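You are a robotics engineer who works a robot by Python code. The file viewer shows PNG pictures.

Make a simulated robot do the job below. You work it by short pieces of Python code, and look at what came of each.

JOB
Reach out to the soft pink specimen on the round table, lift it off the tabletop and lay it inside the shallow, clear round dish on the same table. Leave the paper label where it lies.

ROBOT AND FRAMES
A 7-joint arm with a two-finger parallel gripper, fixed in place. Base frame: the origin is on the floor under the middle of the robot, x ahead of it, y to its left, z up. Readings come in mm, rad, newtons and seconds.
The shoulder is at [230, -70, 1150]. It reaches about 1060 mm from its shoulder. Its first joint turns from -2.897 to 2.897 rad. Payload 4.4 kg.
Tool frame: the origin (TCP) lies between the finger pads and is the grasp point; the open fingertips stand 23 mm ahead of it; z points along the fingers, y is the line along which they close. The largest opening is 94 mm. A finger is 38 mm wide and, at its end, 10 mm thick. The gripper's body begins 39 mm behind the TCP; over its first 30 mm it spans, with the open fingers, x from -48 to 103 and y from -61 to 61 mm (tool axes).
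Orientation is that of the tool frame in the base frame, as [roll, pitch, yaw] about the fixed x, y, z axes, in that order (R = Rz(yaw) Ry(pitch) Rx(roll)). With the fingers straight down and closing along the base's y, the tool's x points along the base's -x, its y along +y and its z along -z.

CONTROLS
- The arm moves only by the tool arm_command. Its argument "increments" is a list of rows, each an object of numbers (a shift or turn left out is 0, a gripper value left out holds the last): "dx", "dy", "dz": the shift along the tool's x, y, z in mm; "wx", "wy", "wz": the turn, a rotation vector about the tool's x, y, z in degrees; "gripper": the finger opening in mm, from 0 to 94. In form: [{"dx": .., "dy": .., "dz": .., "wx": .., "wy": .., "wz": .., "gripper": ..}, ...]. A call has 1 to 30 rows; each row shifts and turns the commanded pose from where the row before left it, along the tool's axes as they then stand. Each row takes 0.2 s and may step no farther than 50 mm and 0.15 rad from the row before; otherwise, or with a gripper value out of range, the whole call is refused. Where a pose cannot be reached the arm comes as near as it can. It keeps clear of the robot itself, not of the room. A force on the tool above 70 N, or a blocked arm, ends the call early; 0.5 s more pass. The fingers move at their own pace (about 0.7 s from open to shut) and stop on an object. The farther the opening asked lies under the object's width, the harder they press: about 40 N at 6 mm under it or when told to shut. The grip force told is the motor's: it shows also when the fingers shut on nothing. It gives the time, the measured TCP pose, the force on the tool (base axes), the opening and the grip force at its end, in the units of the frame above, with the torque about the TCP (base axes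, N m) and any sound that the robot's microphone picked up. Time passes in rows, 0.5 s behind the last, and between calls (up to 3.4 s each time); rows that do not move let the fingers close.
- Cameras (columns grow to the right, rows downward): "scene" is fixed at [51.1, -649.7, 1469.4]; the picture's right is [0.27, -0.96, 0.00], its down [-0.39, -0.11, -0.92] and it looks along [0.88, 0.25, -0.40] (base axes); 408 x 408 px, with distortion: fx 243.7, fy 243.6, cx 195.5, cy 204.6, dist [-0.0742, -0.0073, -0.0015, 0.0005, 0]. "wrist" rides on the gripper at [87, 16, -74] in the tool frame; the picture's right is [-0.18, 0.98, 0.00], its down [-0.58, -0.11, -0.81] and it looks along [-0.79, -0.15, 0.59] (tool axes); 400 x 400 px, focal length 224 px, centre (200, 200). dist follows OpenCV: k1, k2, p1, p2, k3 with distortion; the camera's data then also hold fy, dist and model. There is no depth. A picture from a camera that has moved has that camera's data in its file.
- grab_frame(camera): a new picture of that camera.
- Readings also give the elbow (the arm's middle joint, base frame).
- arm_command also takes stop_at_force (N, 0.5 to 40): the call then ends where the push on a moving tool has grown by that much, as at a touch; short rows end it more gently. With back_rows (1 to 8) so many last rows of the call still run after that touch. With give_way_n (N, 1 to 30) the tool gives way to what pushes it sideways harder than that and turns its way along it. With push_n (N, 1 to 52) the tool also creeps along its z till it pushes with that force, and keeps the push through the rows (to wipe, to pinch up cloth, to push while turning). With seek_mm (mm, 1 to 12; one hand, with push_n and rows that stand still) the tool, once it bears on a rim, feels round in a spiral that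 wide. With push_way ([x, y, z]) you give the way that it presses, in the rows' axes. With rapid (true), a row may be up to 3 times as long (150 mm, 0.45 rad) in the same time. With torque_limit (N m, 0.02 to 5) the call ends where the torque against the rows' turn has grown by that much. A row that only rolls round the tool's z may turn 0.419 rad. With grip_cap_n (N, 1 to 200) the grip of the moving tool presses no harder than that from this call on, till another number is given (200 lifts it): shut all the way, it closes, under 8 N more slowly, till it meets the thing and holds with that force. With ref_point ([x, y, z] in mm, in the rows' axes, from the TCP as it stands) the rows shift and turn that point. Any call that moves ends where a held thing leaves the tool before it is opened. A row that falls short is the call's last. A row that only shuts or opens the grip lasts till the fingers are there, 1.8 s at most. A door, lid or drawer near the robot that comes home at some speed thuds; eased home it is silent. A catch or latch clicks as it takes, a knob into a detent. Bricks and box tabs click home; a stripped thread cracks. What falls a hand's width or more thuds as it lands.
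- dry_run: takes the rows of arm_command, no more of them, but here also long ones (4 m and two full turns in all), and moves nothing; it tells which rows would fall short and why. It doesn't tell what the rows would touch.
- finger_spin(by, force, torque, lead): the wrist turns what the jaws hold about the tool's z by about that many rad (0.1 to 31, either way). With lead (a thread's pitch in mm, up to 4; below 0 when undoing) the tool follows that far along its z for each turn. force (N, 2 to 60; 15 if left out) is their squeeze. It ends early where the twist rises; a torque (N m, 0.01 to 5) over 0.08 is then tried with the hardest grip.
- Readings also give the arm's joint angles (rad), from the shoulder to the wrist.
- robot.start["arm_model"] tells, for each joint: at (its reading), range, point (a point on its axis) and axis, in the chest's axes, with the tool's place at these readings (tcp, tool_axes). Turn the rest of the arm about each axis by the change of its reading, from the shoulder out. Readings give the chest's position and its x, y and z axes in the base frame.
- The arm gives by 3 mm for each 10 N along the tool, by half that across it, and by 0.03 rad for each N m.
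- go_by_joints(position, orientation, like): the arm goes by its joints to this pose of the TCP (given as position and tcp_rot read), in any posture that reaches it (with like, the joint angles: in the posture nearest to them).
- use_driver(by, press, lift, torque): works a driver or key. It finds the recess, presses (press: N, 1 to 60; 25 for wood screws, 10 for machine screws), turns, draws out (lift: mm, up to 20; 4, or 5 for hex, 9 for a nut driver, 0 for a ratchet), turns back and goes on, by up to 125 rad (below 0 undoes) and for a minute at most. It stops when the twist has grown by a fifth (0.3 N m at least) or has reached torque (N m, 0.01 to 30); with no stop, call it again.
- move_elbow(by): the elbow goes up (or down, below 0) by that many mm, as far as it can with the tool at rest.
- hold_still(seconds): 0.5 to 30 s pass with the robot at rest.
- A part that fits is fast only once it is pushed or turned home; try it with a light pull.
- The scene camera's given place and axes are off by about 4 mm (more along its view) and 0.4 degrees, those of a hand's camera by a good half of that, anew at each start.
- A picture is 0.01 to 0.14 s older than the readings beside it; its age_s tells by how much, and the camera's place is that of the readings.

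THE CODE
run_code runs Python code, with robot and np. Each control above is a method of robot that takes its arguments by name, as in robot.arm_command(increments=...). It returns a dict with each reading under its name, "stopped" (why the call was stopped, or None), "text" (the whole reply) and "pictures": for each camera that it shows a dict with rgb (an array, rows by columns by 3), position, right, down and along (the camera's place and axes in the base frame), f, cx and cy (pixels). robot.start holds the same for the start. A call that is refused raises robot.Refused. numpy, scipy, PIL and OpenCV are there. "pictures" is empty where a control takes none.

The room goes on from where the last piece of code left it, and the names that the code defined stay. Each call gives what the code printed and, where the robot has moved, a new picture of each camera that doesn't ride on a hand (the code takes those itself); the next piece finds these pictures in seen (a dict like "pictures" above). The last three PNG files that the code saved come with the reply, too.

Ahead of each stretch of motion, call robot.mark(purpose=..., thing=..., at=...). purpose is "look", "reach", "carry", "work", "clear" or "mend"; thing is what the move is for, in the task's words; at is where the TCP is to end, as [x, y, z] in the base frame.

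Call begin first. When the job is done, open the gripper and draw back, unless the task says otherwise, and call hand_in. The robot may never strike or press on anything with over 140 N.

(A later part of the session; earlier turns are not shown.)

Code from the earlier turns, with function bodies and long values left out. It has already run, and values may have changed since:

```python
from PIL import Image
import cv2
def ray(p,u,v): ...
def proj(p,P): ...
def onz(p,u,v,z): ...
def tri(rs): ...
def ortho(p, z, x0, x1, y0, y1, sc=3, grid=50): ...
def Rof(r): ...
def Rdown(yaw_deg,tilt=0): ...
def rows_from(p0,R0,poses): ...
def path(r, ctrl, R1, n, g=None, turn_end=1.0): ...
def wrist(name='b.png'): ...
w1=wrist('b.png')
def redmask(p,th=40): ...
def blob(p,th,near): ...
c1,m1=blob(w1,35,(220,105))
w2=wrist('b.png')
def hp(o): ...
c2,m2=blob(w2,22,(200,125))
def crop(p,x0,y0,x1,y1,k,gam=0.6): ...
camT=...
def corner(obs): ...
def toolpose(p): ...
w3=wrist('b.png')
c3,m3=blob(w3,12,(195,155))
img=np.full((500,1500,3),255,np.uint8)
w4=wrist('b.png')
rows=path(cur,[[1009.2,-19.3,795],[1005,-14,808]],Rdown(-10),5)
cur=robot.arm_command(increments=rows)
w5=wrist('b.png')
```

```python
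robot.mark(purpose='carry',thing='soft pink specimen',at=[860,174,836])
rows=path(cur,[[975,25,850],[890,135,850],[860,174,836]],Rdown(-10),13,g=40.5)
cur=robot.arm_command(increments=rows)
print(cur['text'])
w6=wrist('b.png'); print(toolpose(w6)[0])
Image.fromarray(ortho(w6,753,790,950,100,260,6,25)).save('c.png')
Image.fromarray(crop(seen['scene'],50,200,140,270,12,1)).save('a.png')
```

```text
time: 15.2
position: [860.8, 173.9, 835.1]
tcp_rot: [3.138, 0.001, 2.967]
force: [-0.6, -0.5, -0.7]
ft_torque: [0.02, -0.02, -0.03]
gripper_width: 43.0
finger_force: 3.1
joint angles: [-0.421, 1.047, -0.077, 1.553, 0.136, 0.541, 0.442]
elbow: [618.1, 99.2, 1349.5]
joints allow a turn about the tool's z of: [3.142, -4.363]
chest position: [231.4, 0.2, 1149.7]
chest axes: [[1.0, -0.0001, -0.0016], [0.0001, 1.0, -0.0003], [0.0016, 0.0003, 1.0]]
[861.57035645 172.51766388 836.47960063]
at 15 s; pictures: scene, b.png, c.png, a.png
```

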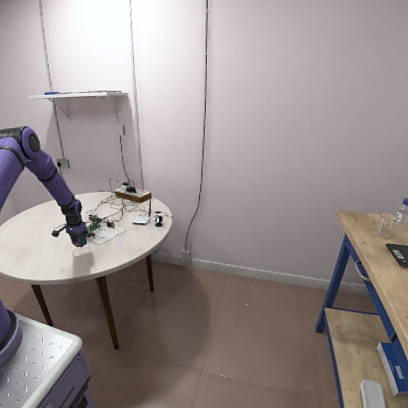

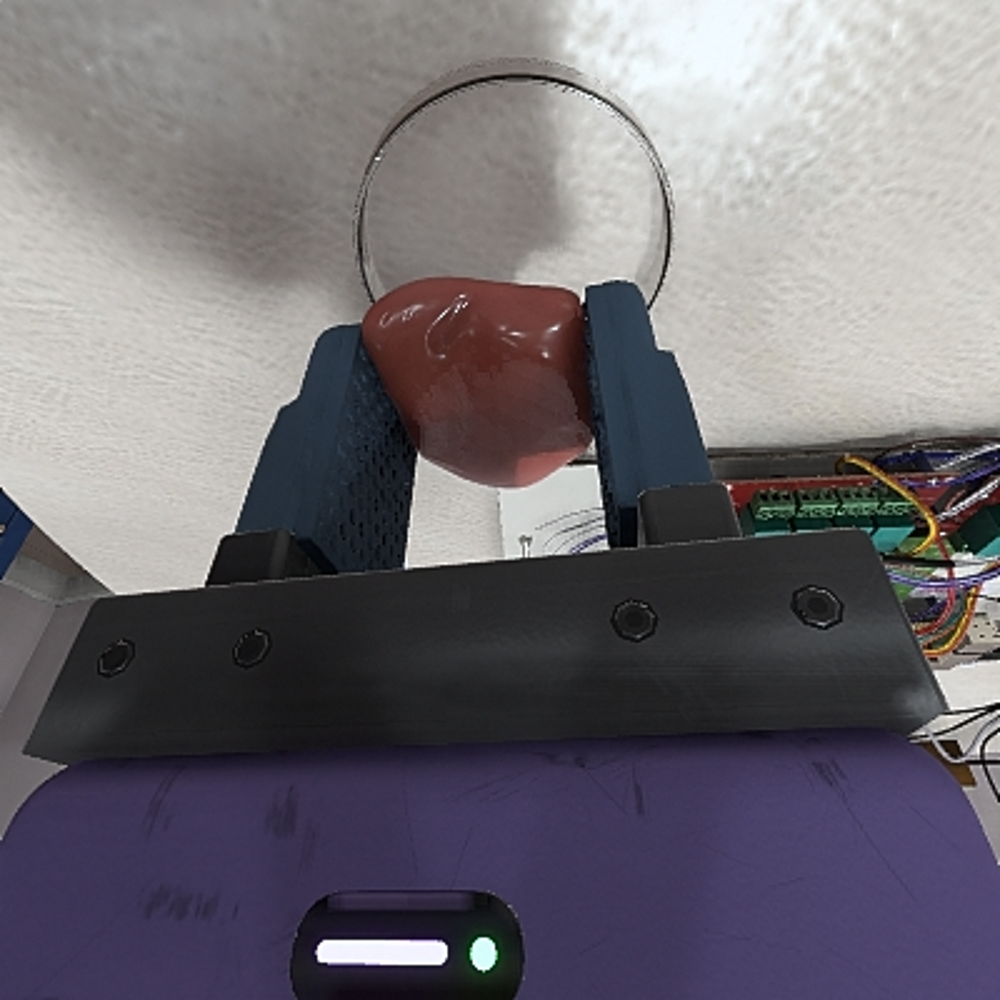

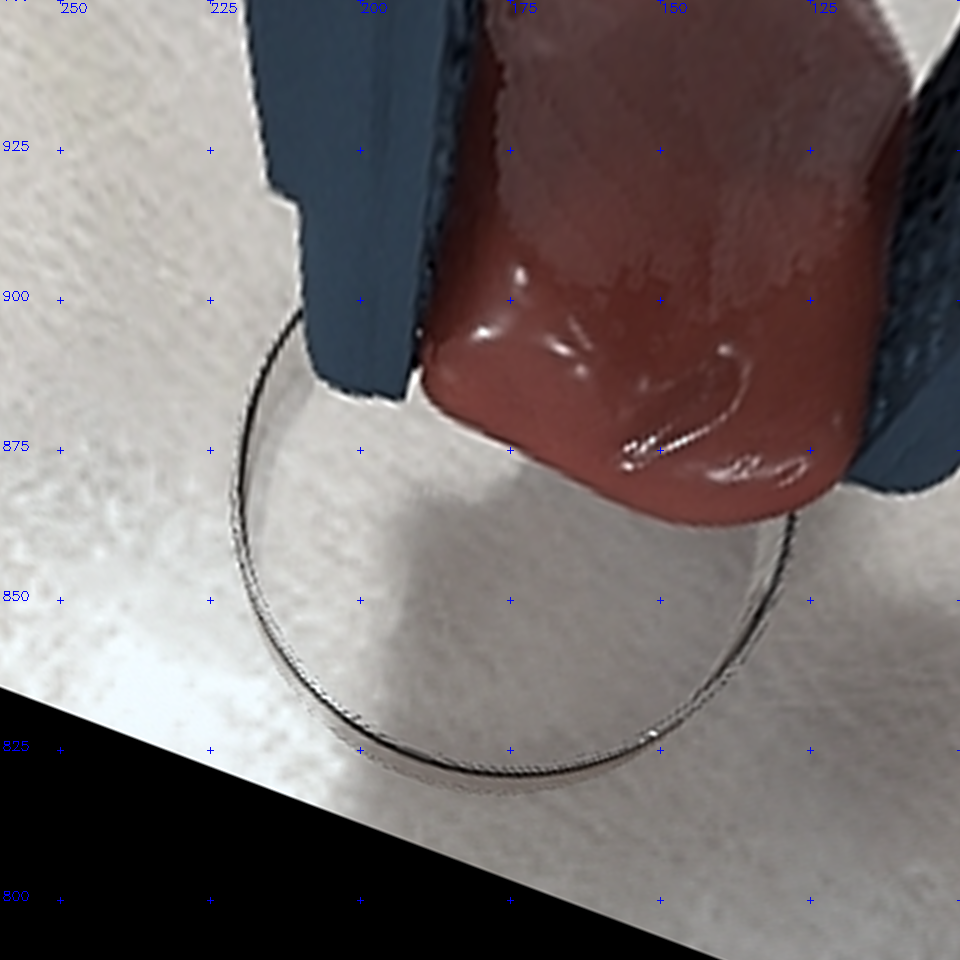

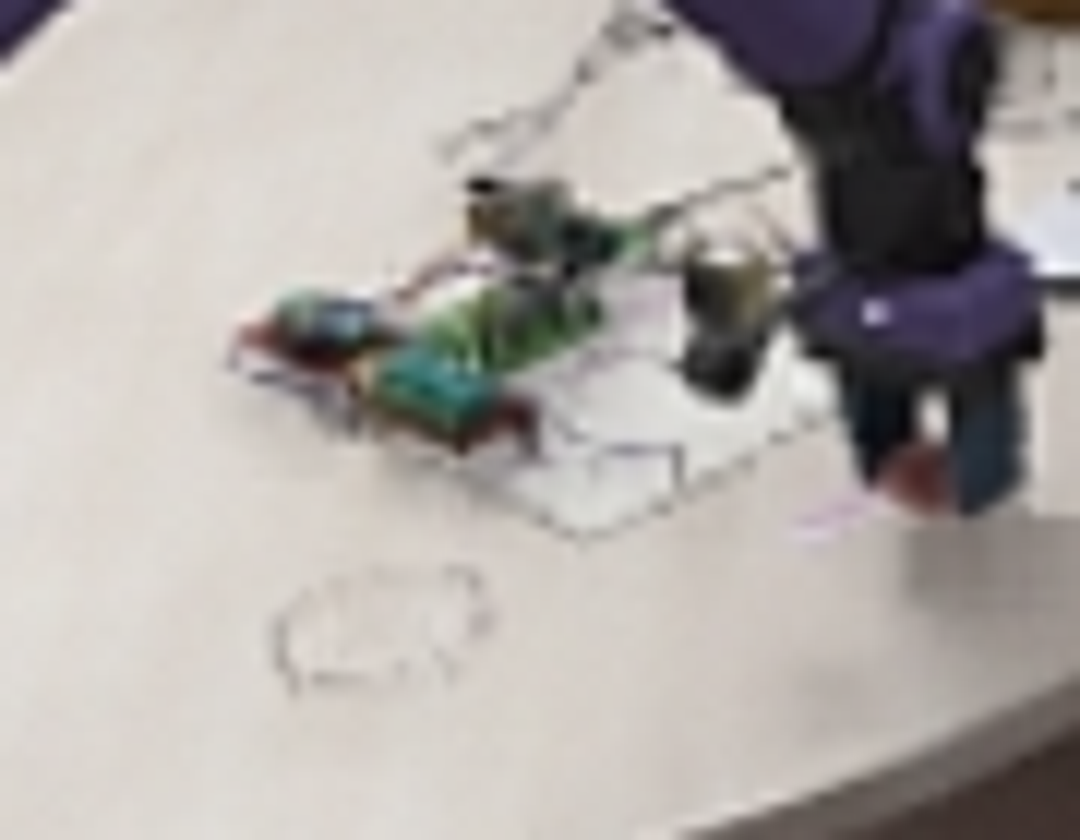

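```python
from scipy.optimize import least_squares
from scipy.ndimage import map_coordinates
def fitrim(p,z,c0,r0,angs,wid=3):
    g=cv2.GaussianBlur(p['rgb'].astype(float).mean(2),(0,0),0.6);pts=[]
    for a in np.radians(angs):
        rr=np.linspace(r0-wid,r0+wid,61);P=np.stack([c0[0]+rr*np.cos(a),c0[1]+rr*np.sin(a),np.full(61,z)],1)
        uv=proj(p,P)-0.5; val=map_coordinates(g,[uv[:,1],uv[:,0]],order=1); pts.append(P[val.argmin(),:2])
    pts=np.array(pts); r=least_squares(lambda x:np.linalg.norm(pts-x[:2],axis=1)-x[2],[*c0,r0],loss='soft_l1',f_scale=0.3)
    return r.x,np.std(r.fun)
q,Q=toolpose(w6);cp=w6['position']
for z in (761,764,767):
    k=(cp[2]-z)/(cp[2]-753); x,e=fitrim(w6,z,cp[:2]+k*(np.array([867.5,173.5])-cp[:2]),46.3*k,np.arange(55,262,3))
    print(z,x.round(1),round(e,2),Q.inv().apply(np.r_[x[:2],z]-q).round(1))
Image.fromarray(crop(w6,130,15,280,135,9,1)).save('a.png')
# finger outline in the tool frame (on the plane of the near side face)
for (u,v) in [(268.2,109.5),(281,107),(287.5,107.3),(291.5,111),(301,134),(310,135.5),(335,188)]:
    o,d=ray(camT,u,v); print((u,v),(o+d*(23.5-o[0])/d[0]).round(1))
```

```text
761 [862.6 176.4  43.6] 0.49 [-0.4  3.5 75.5]
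764 [860.7 176.9  42.5] 0.62 [ 1.6  3.7 72.5]
767 [859.1 177.5  41.7] 0.62 [ 3.3  3.9 69.5]
(268.2, 109.5) [23.5 36.1 20.9]
(281, 107) [23.5 41.8 21.2]
(287.5, 107.3) [23.5 44.5 20.2]
(291.5, 111) [23.5 45.5 16.9]
(301, 134) [23.5 45.4  0.7]
(310, 135.5) [23.5 48.4 -0.9]
(335, 188) [ 23.5  48.7 -27.8]
at 15 s; pictures: a.png
```

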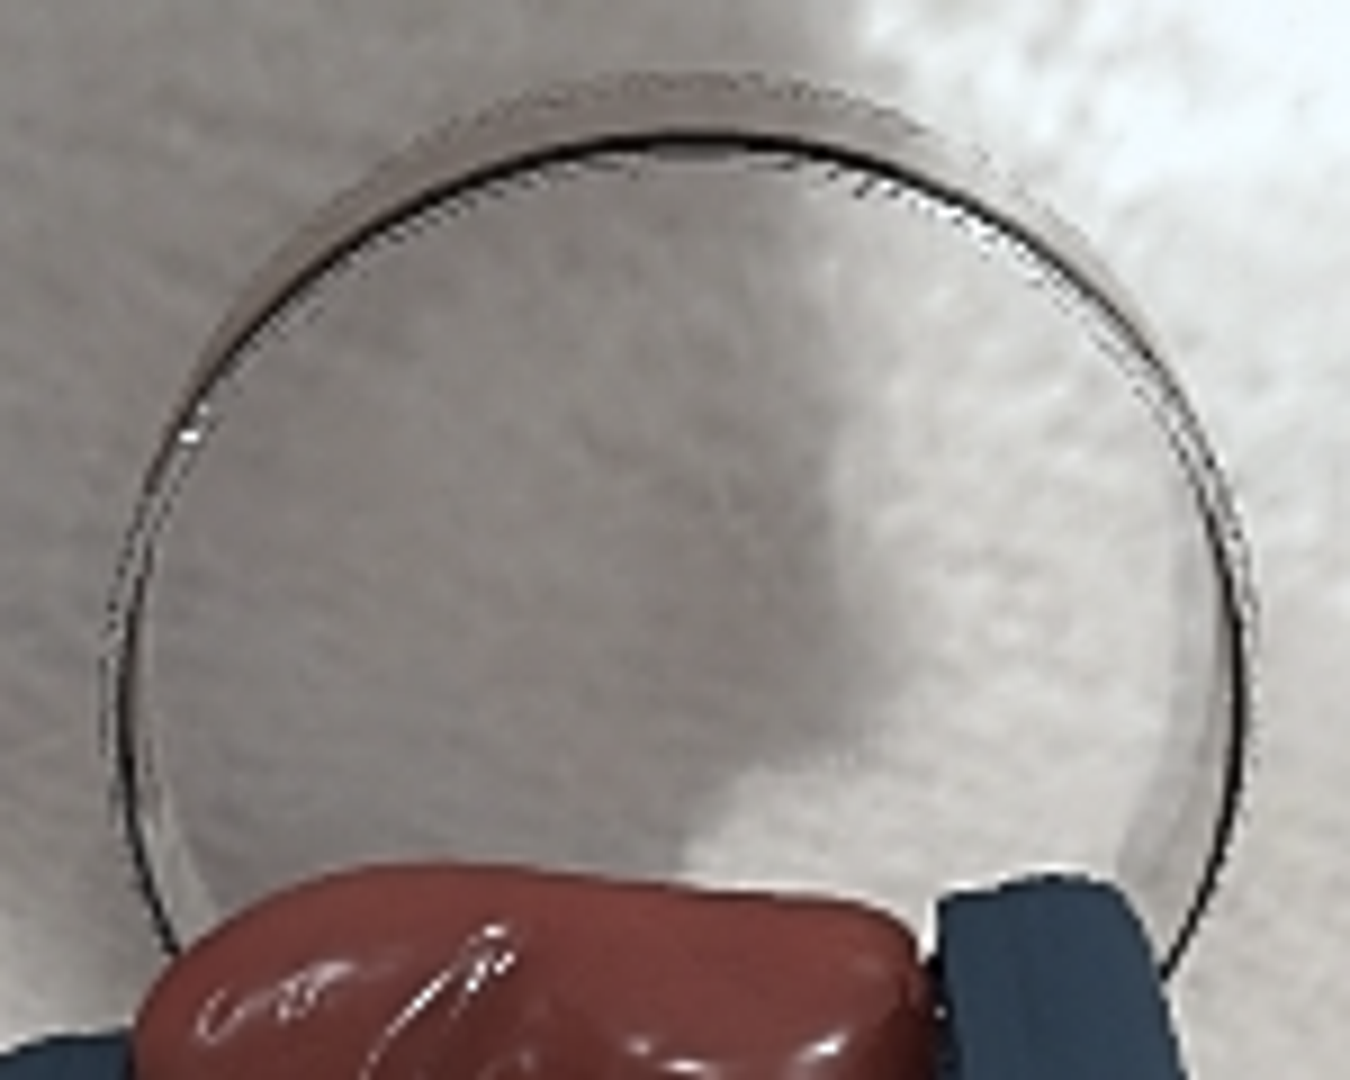

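```python
tgt=q+Q.apply([-3.2,5.2,42])
robot.mark(purpose='carry',thing='soft pink specimen',at=[float(v) for v in tgt])
rows=[dict(dx=-3.2*f,dy=5.2*f,dz=42*f) for f in (0.1,0.25,0.3,0.25,0.1)]
cur=robot.arm_command(increments=rows)
print(cur['text'])
w7=wrist('b.png'); q7,Q7=toolpose(w7);print(q7)
for z,c0,r0 in ((761,(862.6,176.4),43.6),(764,(860.7,176.9),42.7),(767,(859.1,177.5),41.7)):
    x,e=fitrim(w7,z,c0,r0,np.r_[np.arange(85,232,3)],wid=4)
    print(z,x.round(1),round(e,2),Q7.inv().apply(np.r_[x[:2],z]-q7).round(1))
Image.fromarray(np.hstack([ortho(w6,764,800,920,115,235,6,25),ortho(w7,764,800,920,115,235,6,25)])).save('c.png')
```

```text
time: 16.5
position: [862.0, 177.9, 795.3]
tcp_rot: [3.138, -0.001, 2.969]
force: [0.2, 0.0, 0.3]
ft_torque: [-0.01, -0.01, -0.01]
gripper_width: 43.0
finger_force: 3.4
joint angles: [-0.421, 1.126, -0.07, 1.508, 0.14, 0.51, 0.443]
elbow: [631.6, 104.1, 1314.5]
joints allow a turn about the tool's z of: [3.142, -4.363]
chest position: [231.5, 0.2, 1149.7]
chest axes: [[1.0, 0.0, -0.0016], [0.0, 1.0, -0.0003], [0.0016, 0.0003, 1.0]]
[862.58160183 177.16172536 796.11514868]
761 [862.8 176.5  43.9] 0.39 [-0.3 -0.9 35.1]
764 [860.7 177.1  42.9] 0.38 [ 1.9 -0.6 32.1]
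767 [858.4 177.9  41.7] 0.37 [ 4.2 -0.2 29.1]
at 17 s; pictures: scene, b.png, c.png
```

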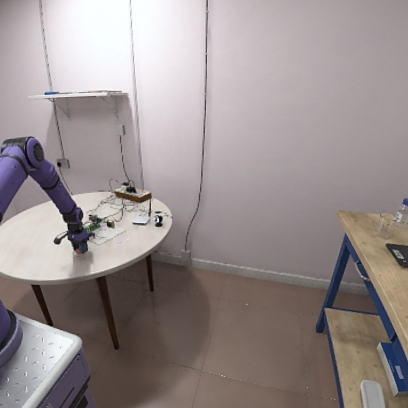

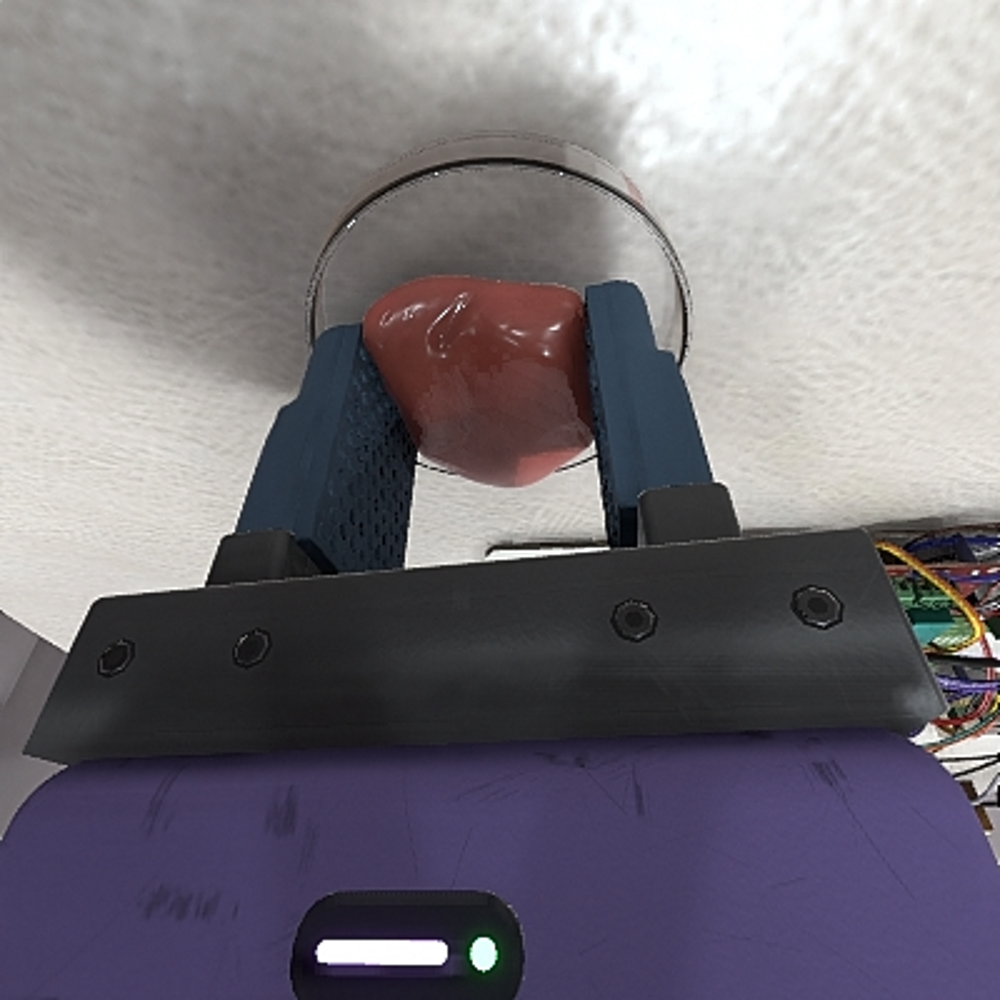

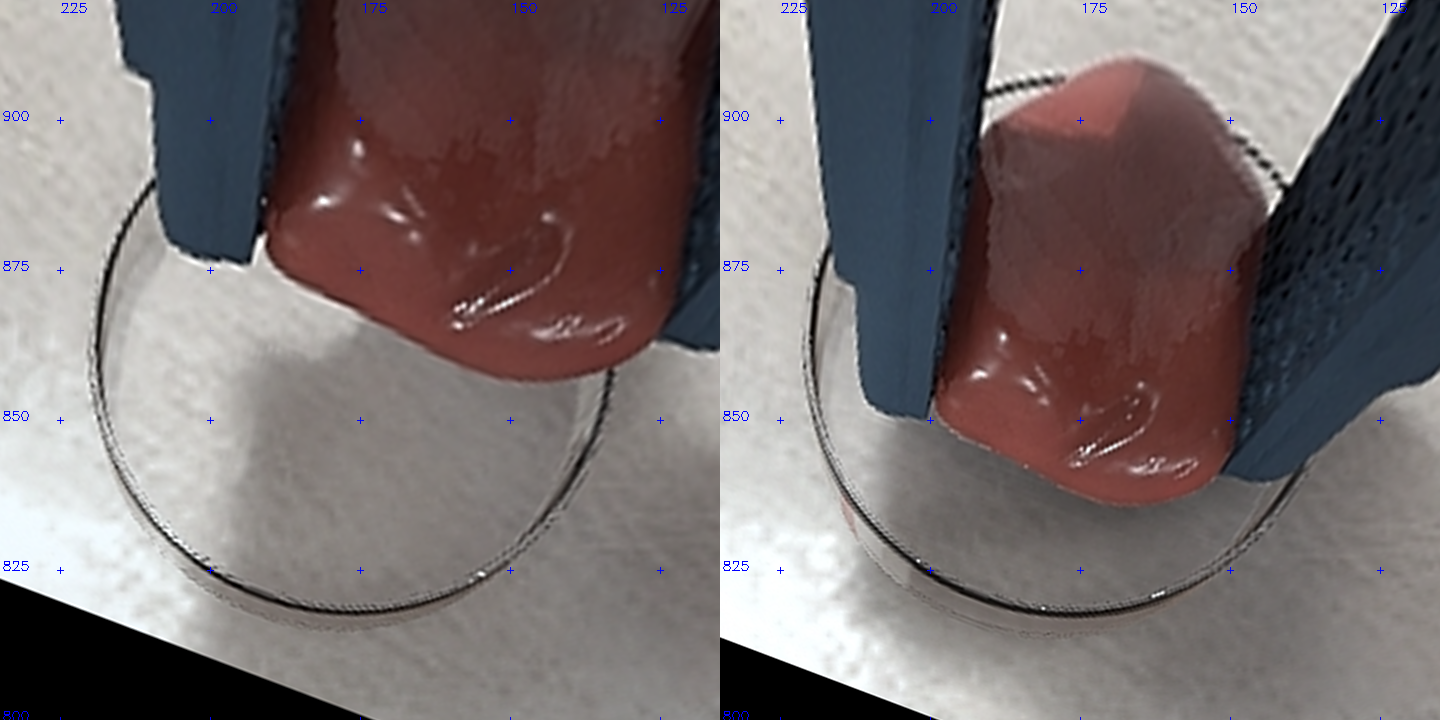

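```python
x,e=fitrim(w7,764,(862,176.5),43.7,np.r_[np.arange(85,232,6),np.arange(4,16,1.5),np.arange(-50,-38,1.5)],wid=2)
dc=Q7.inv().apply(np.r_[x[:2],764]-q7);print(x,e,dc)
d=np.array([np.clip(dc[0]-4.5,-4,-2.5),np.clip(dc[1]+1.5,-1,1),16.5])
robot.mark(purpose='carry',thing='soft pink specimen',at=[float(v) for v in q7+Q7.apply(d)])
rows=[dict(dx=float(d[0]*a),dy=float(d[1]*a),dz=float(d[2]*b)) for a,b in ((.5,.22),(.5,.28),(0,.26),(0,.16),(0,.08))]
cur=robot.arm_command(increments=rows,stop_at_force=3)
print(cur['text'])
w8=wrist('b.png'); q8,Q8=toolpose(w8);print(q8,Q8.inv().apply(np.r_[x[:2],764]-q8))
Image.fromarray(crop(w8,80,60,320,230,6,0.7)).save('a.png')
```

```text
[862.47583158 176.72822045  44.43662561] 1.0915224492675963 [ 0.03715987 -0.66622871 32.11131649]
time: 18.2
position: [867.8, 177.4, 779.5]
tcp_rot: [3.138, -0.001, 2.969]
force: [-0.1, -0.2, 0.1]
ft_torque: [0.01, 0.02, -0.02]
gripper_width: 42.6
finger_force: 3.0
joint angles: [-0.415, 1.157, -0.07, 1.477, 0.14, 0.51, 0.442]
elbow: [637.9, 105.9, 1294.8]
joints allow a turn about the tool's z of: [3.142, -4.363]
chest position: [231.4, 0.2, 1149.7]
chest axes: [[1.0, 0.0, -0.0016], [0.0, 1.0, -0.0002], [0.0016, 0.0002, 1.0]]
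stopped in row 5: the force on the tool changed by as much as was asked; the commanded pose now lies on the row's line, as far along as the tool got
[868.36788928 175.77795385 781.26361747] [ 5.95668065 -0.18784657 17.26657198]
at 18 s; pictures: scene, b.png, a.png
```

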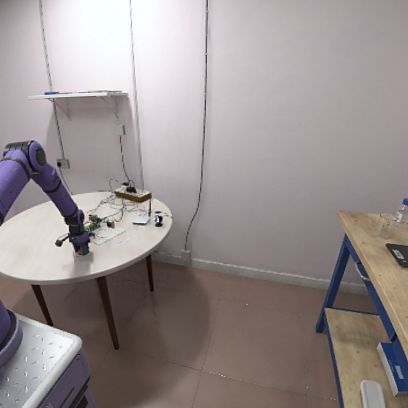

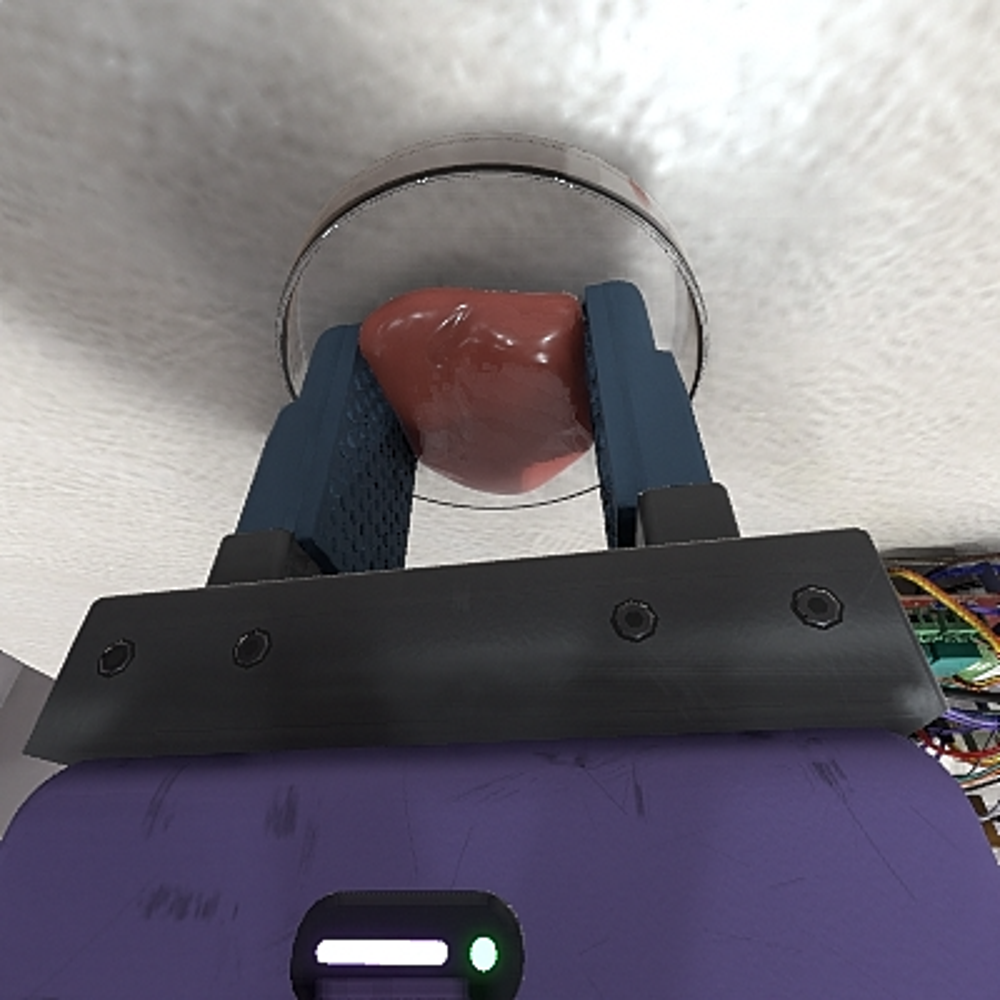

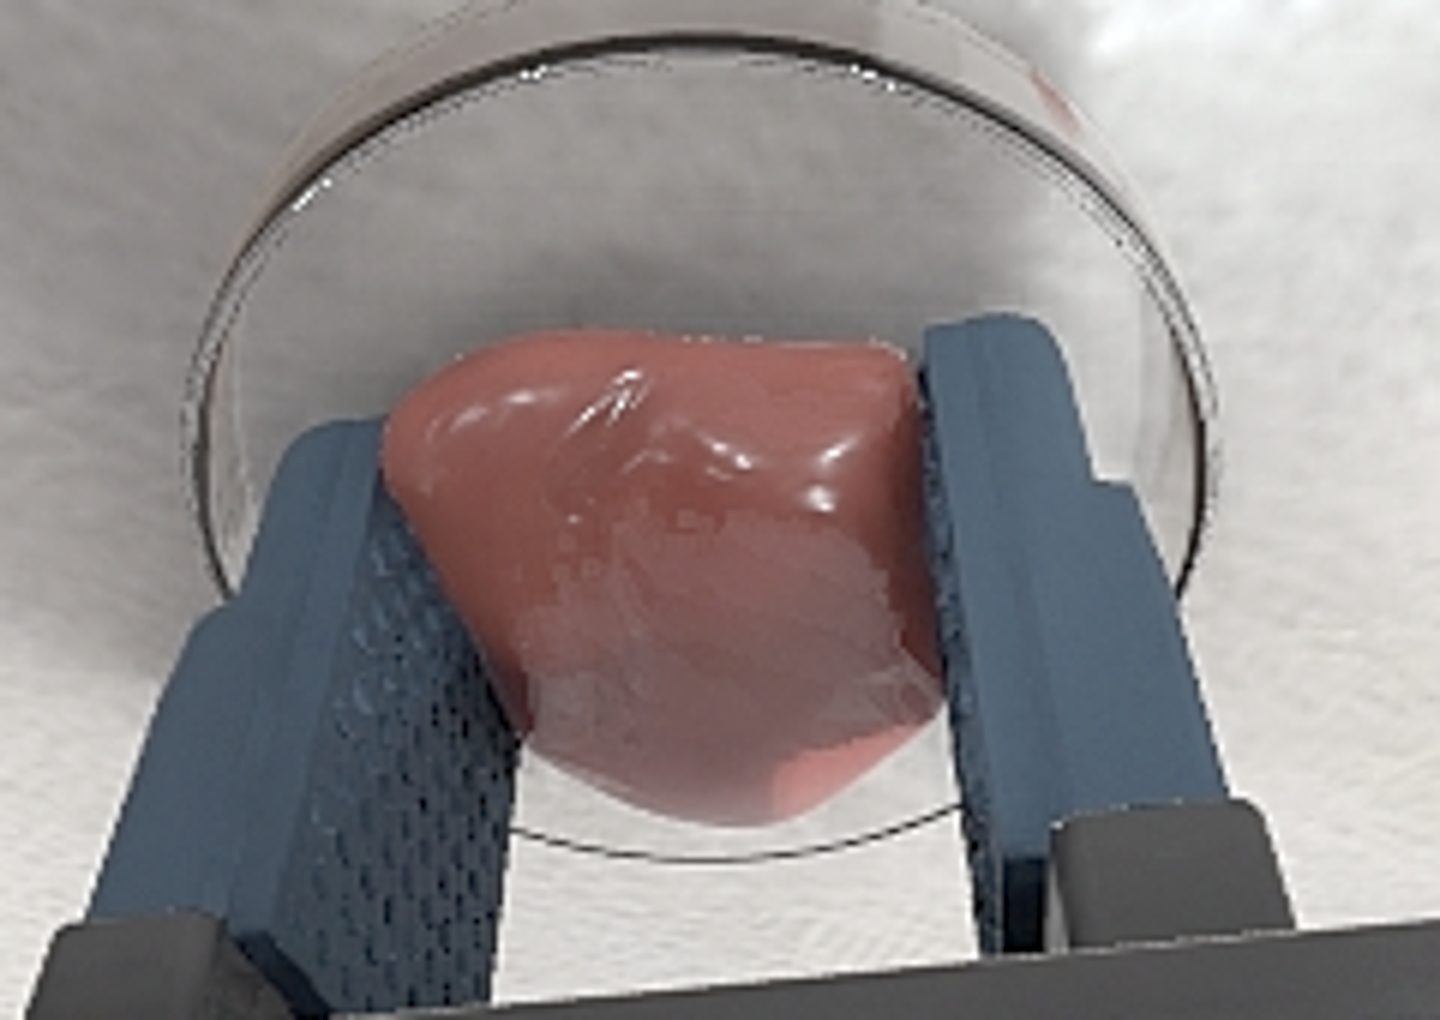

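```python
robot.mark(purpose='clear',thing='soft pink specimen',at=[868,177,782])
cur=robot.arm_command(increments=[dict(gripper=48),dict(gripper=53,dz=-0.5),dict(gripper=57.5,dz=-1)])
print(cur['text'])
w9=wrist('b.png')
Image.fromarray(crop(w9,80,60,320,230,6,0.7)).save('a.png')
```

```text
time: 19.6
position: [866.7, 177.0, 781.8]
tcp_rot: [3.139, -0.002, 2.967]
force: [-0.6, 0.9, -1.3]
ft_torque: [0.01, 0.0, 0.03]
gripper_width: 52.0
finger_force: 0.0
joint angles: [-0.415, 1.155, -0.07, 1.477, 0.138, 0.515, 0.442]
elbow: [639.0, 106.7, 1301.1]
joints allow a turn about the tool's z of: [3.142, -4.363]
chest position: [231.5, 0.2, 1149.7]
chest axes: [[1.0, 0.0, -0.0016], [0.0, 1.0, -0.0002], [0.0016, 0.0002, 1.0]]
at 20 s; pictures: scene, b.png, a.png
```

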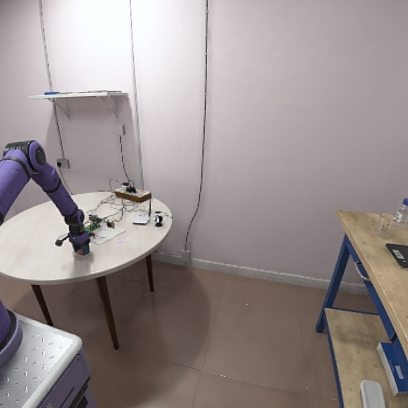

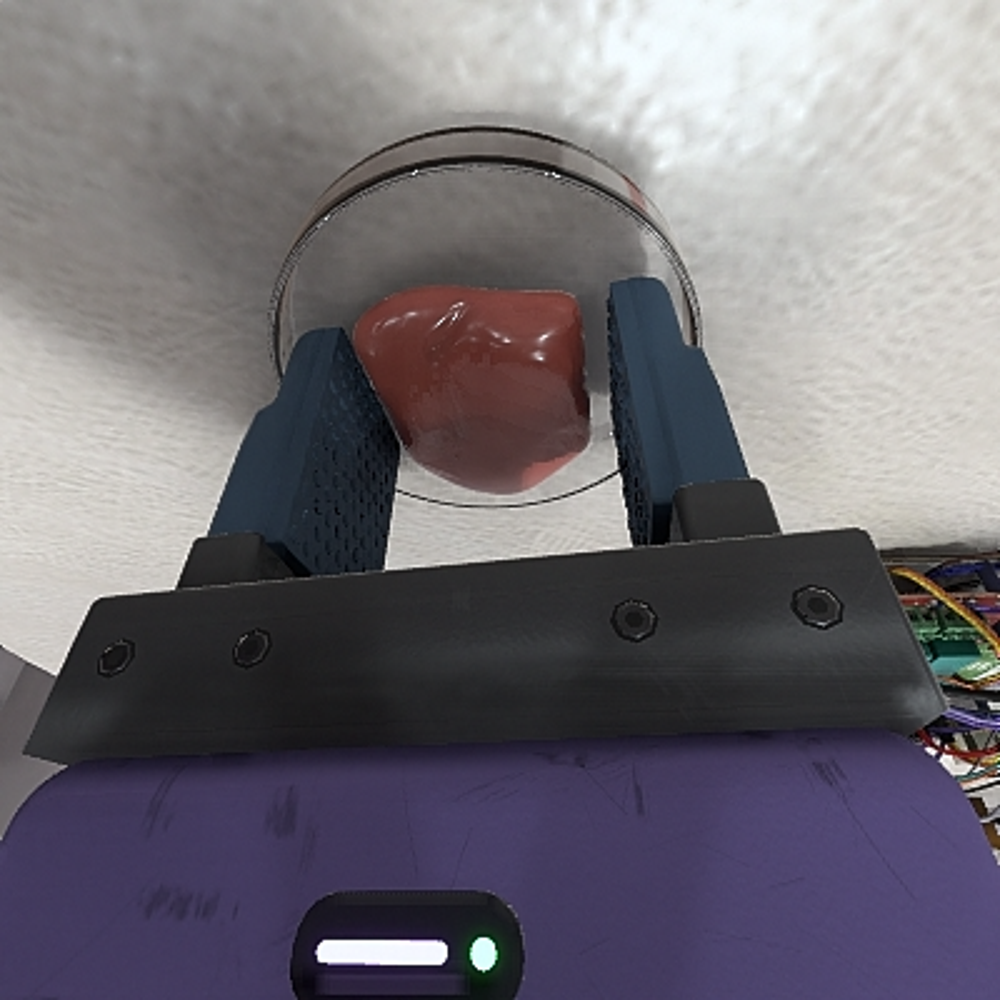

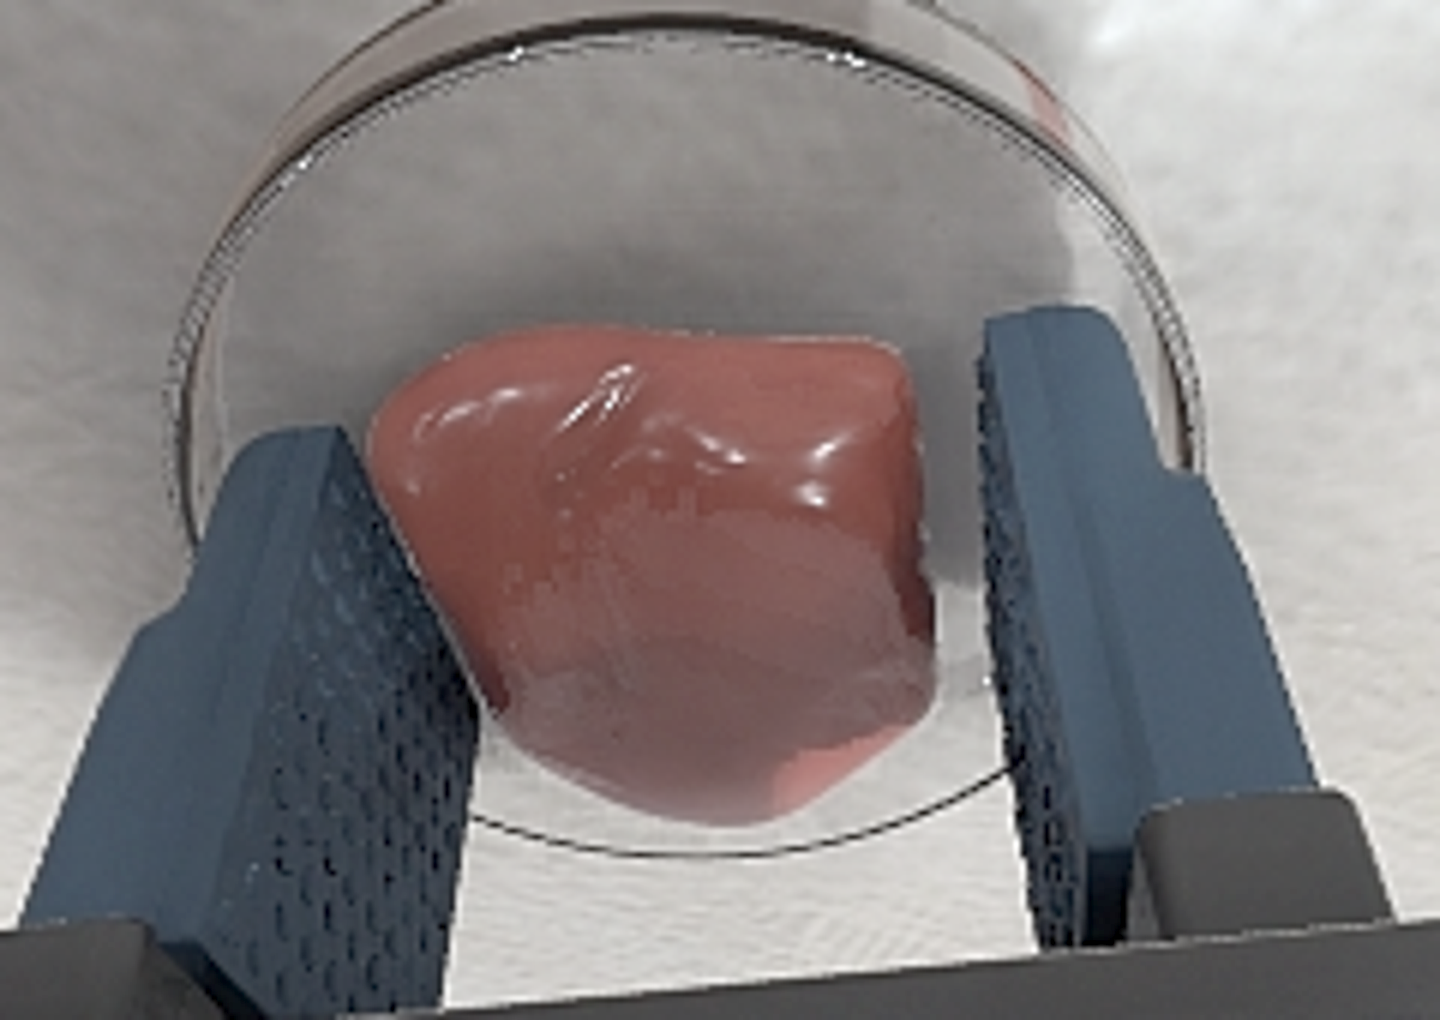

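```python
w10=wrist('b.png'); q10,Q10=toolpose(w10)
for p in (w8,w9,w10):
    x,e=fitrim(p,764,(862,176.5),44.3,np.r_[np.arange(105,232,6),np.arange(-45,20,3)],wid=3); qq,QQ=toolpose(p)
    print(x.round(1),round(e,2),QQ.inv().apply(np.r_[x[:2],764]-qq).round(1))
Image.fromarray(ortho(w10,764,800,925,115,240,8,25)).save('c.png')
```

```text
[863.1 175.9  44.7] 0.43 [ 5.2 -0.8 17.3]
[861.9 174.7  45.2] 0.47 [ 5.4 -2.3 18.3]
[861.9 174.7  45.1] 0.47 [ 5.5 -2.3 18.3]
at 20 s; pictures: b.png, c.png
```

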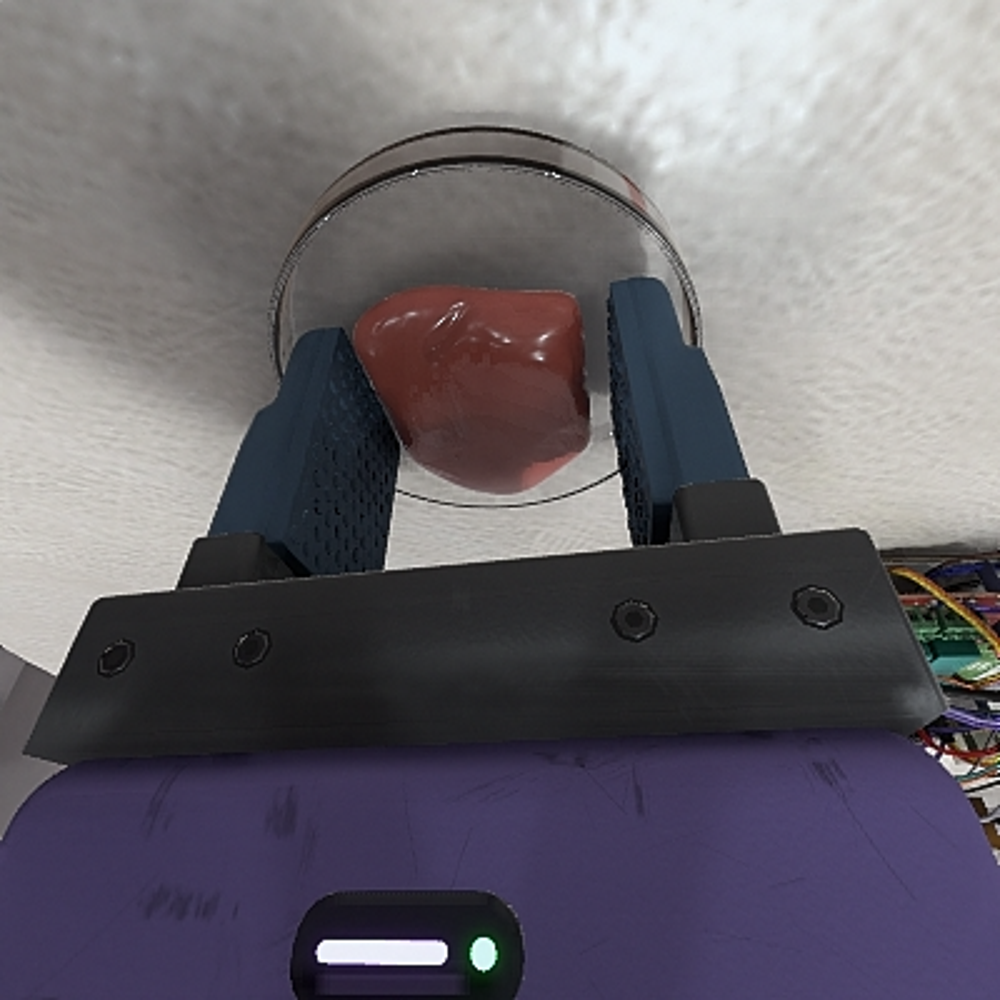

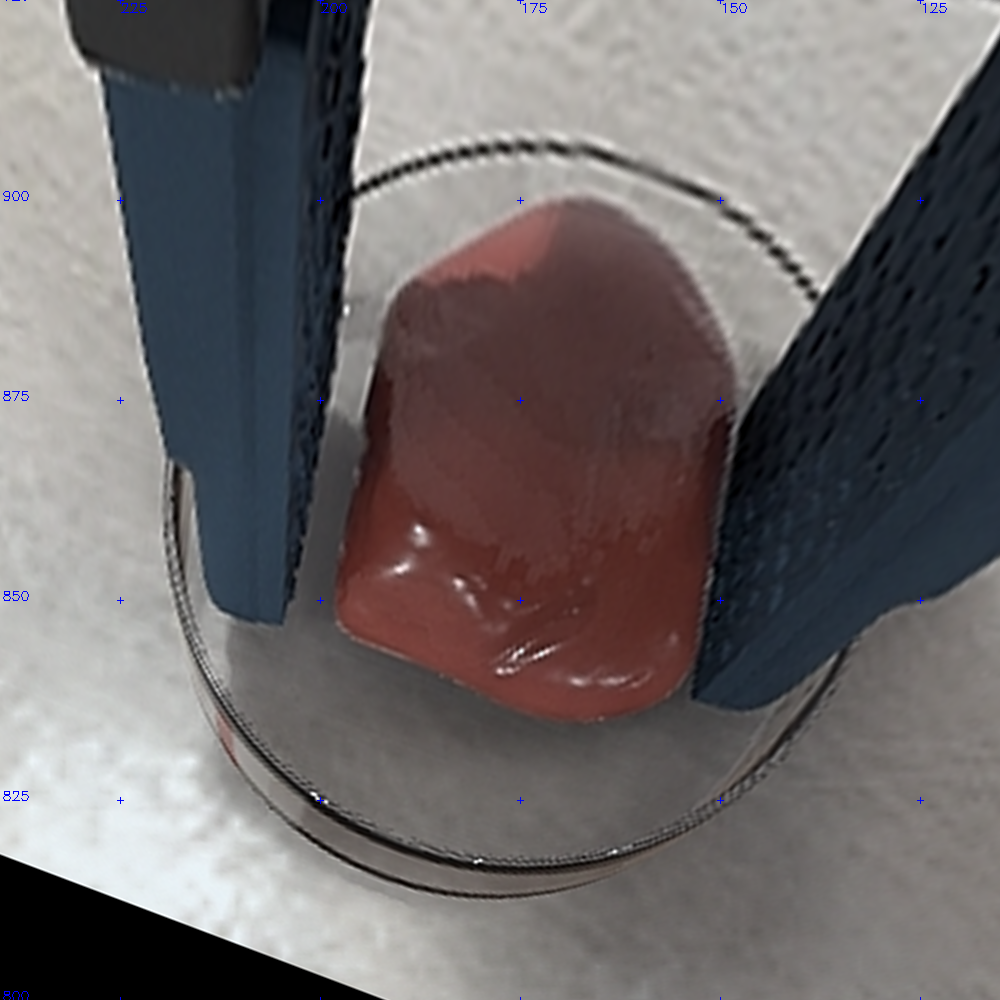

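```python
robot.mark(purpose='clear',thing='soft pink specimen',at=[867,177,782])
cur=robot.arm_command(increments=[dict(gripper=48)])
print(cur['text'])
w11=wrist('b.png')
x,e=fitrim(w11,764,(862,176.5),44.3,np.r_[np.arange(105,232,6),np.arange(-45,20,3)],wid=3);print(x,e,toolpose(w11)[0])
Image.fromarray(crop(w11,80,40,320,220,6,0.7)).save('a.png')
```

```text
time: 24.8
position: [866.6, 177.0, 782.6]
tcp_rot: [3.137, 0.005, 2.968]
force: [0.4, -0.5, 0.2]
mean force: [-0.04, 0.11, -0.11]
ft_torque: [0.04, 0.03, -0.02]
gripper_width: 48.4
finger_force: 0.2
joint angles: [-0.415, 1.152, -0.07, 1.482, 0.14, 0.504, 0.442]
elbow: [638.6, 104.6, 1300.7]
joints allow a turn about the tool's z of: [3.142, -4.363]
chest position: [231.5, 0.2, 1149.7]
chest axes: [[1.0, 0.0, -0.0016], [0.0, 1.0, -0.0002], [0.0016, 0.0002, 1.0]]
[862.73704805 174.40281193  45.46791295] 0.6149570329152876 [867.11648093 175.60859455 782.98578138]
at 25 s; pictures: scene, b.png, a.png
```

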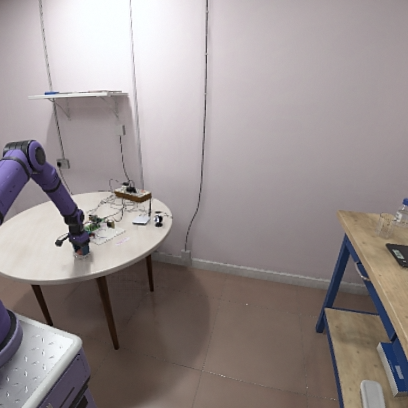

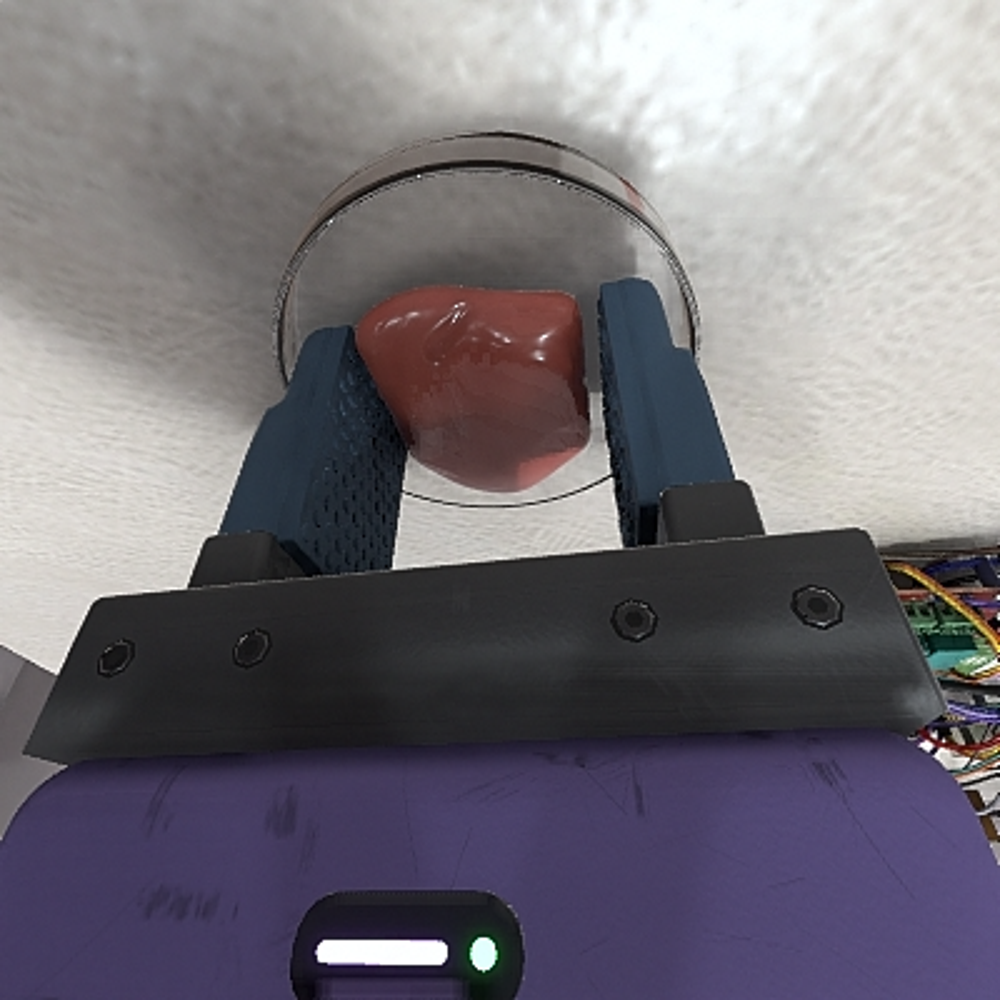

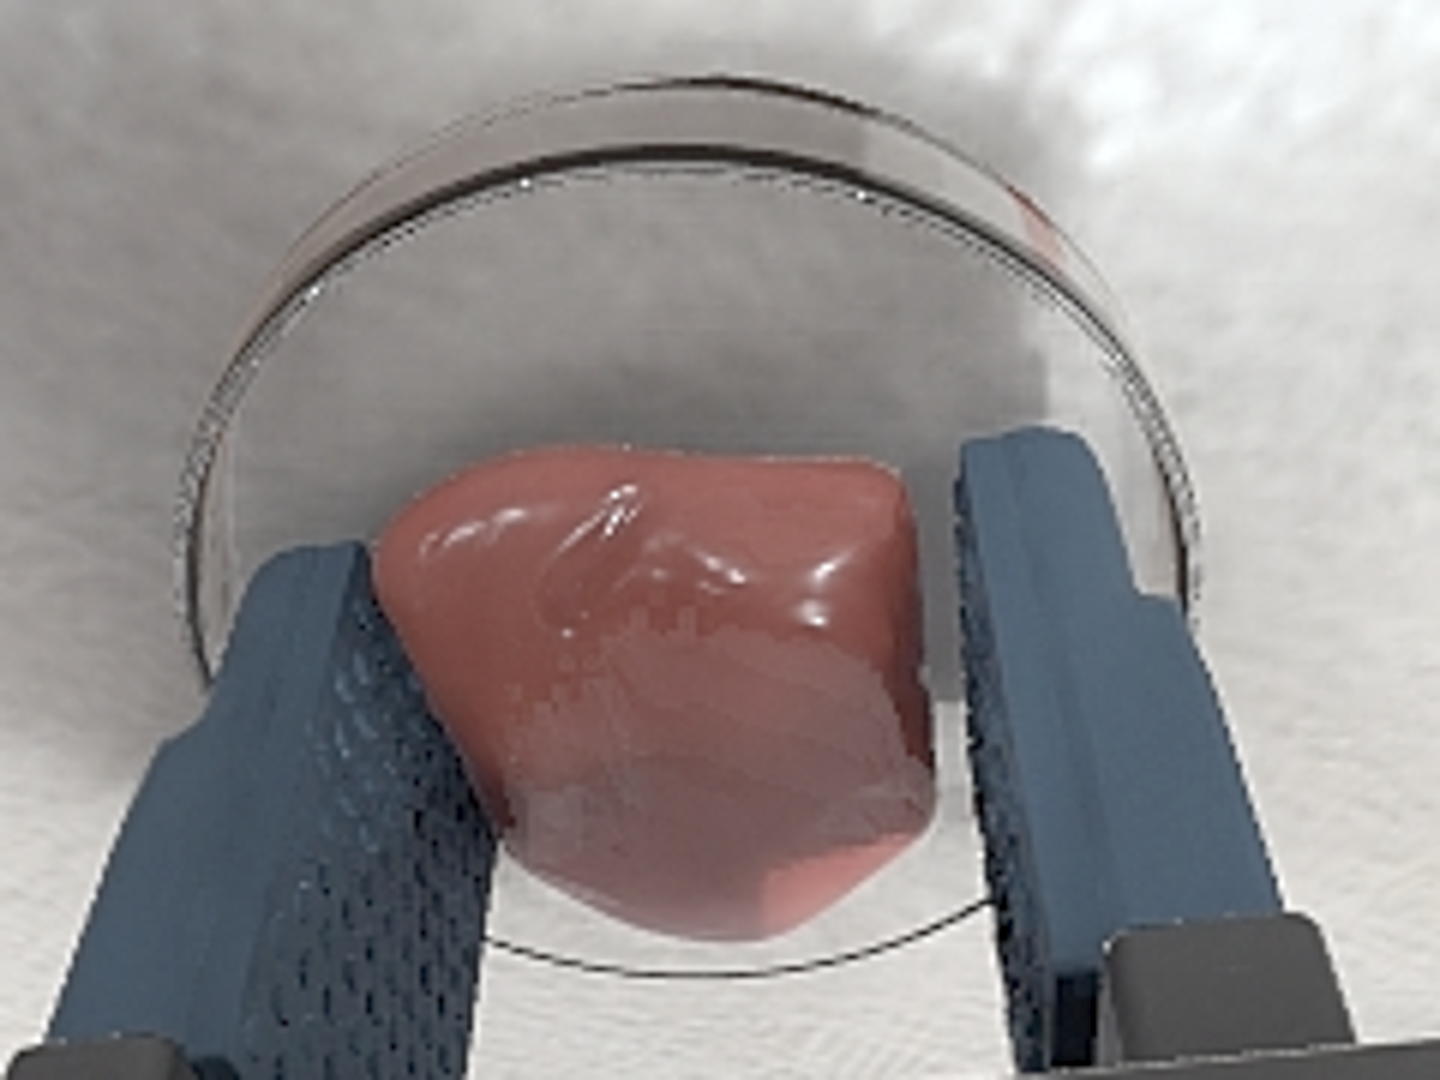

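```python
def hp2(o):
    g=o.astype(np.float32).mean(2); return cv2.GaussianBlur(g,(0,0),3)-cv2.GaussianBlur(g,(0,0),14)
regs={'R1':(830,880,70,110),'R2':(800,830,110,135),'L1':(850,890,235,275),'L2':(815,845,222,255),'N':(800,812,150,200)}
for nm,p in (('w6',w6),('w7',w7),('w9',w9),('w11',w11)):
    out=[]
    for k,(x0,x1,y0,y1) in regs.items():
        a=hp2(ortho(w8,752.5,x0,x1,y0,y1,8,0)); b=hp2(ortho(p,752.5,x0-4,x1+4,y0-4,y1+4,8,0))
        r=cv2.matchTemplate(b,a,cv2.TM_CCOEFF_NORMED); i,j=np.unravel_index(r.argmax(),r.shape)
        out.append(f"{k}:({(32-i)/8},{(32-j)/8},{r.max():.2f})")
    print(nm,*out)
Image.fromarray(np.vstack([np.hstack([ortho(p,752.5,805,935,115,235,5,25) for p in ps]) for ps in ((w7,w8),(w9,w11))])).save('c.png')
for p in (w8,w9,w11):
    qq,QQ=toolpose(p);print(qq,QQ.as_euler('xyz'))
```

```text
w6 R1:(1.0,-4.0,0.76) R2:(0.0,0.25,0.84) L1:(-0.25,-0.125,0.24) L2:(4.0,-4.0,0.19) N:(4.0,-4.0,0.19)
w7 R1:(-2.375,-2.125,0.76) R2:(-0.5,0.5,0.92) L1:(-0.375,1.0,0.28) L2:(-4.0,-2.75,0.98) N:(-4.0,-2.75,0.98)
w9 R1:(-4.0,-4.0,0.50) R2:(-0.625,0.625,0.92) L1:(-0.625,0.75,0.91) L2:(-0.5,0.25,0.97) N:(-0.375,0.375,0.94)
w11 R1:(-3.25,-3.0,0.78) R2:(-0.75,0.375,0.93) L1:(-1.0,0.75,0.89) L2:(-0.875,-0.25,0.97) N:(-0.75,-0.125,0.94)
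[868.36788928 175.77795385 781.26361747] [ 3.13637874e+00 -6.20464200e-04  2.96529972e+00]
[867.76802914 175.91506277 782.27356733] [ 3.13622453 -0.00508701  2.96611896]
[867.11648093 175.60859455 782.98578138] [3.13375783 0.00583457 2.96677568]
at 25 s; pictures: c.png
```

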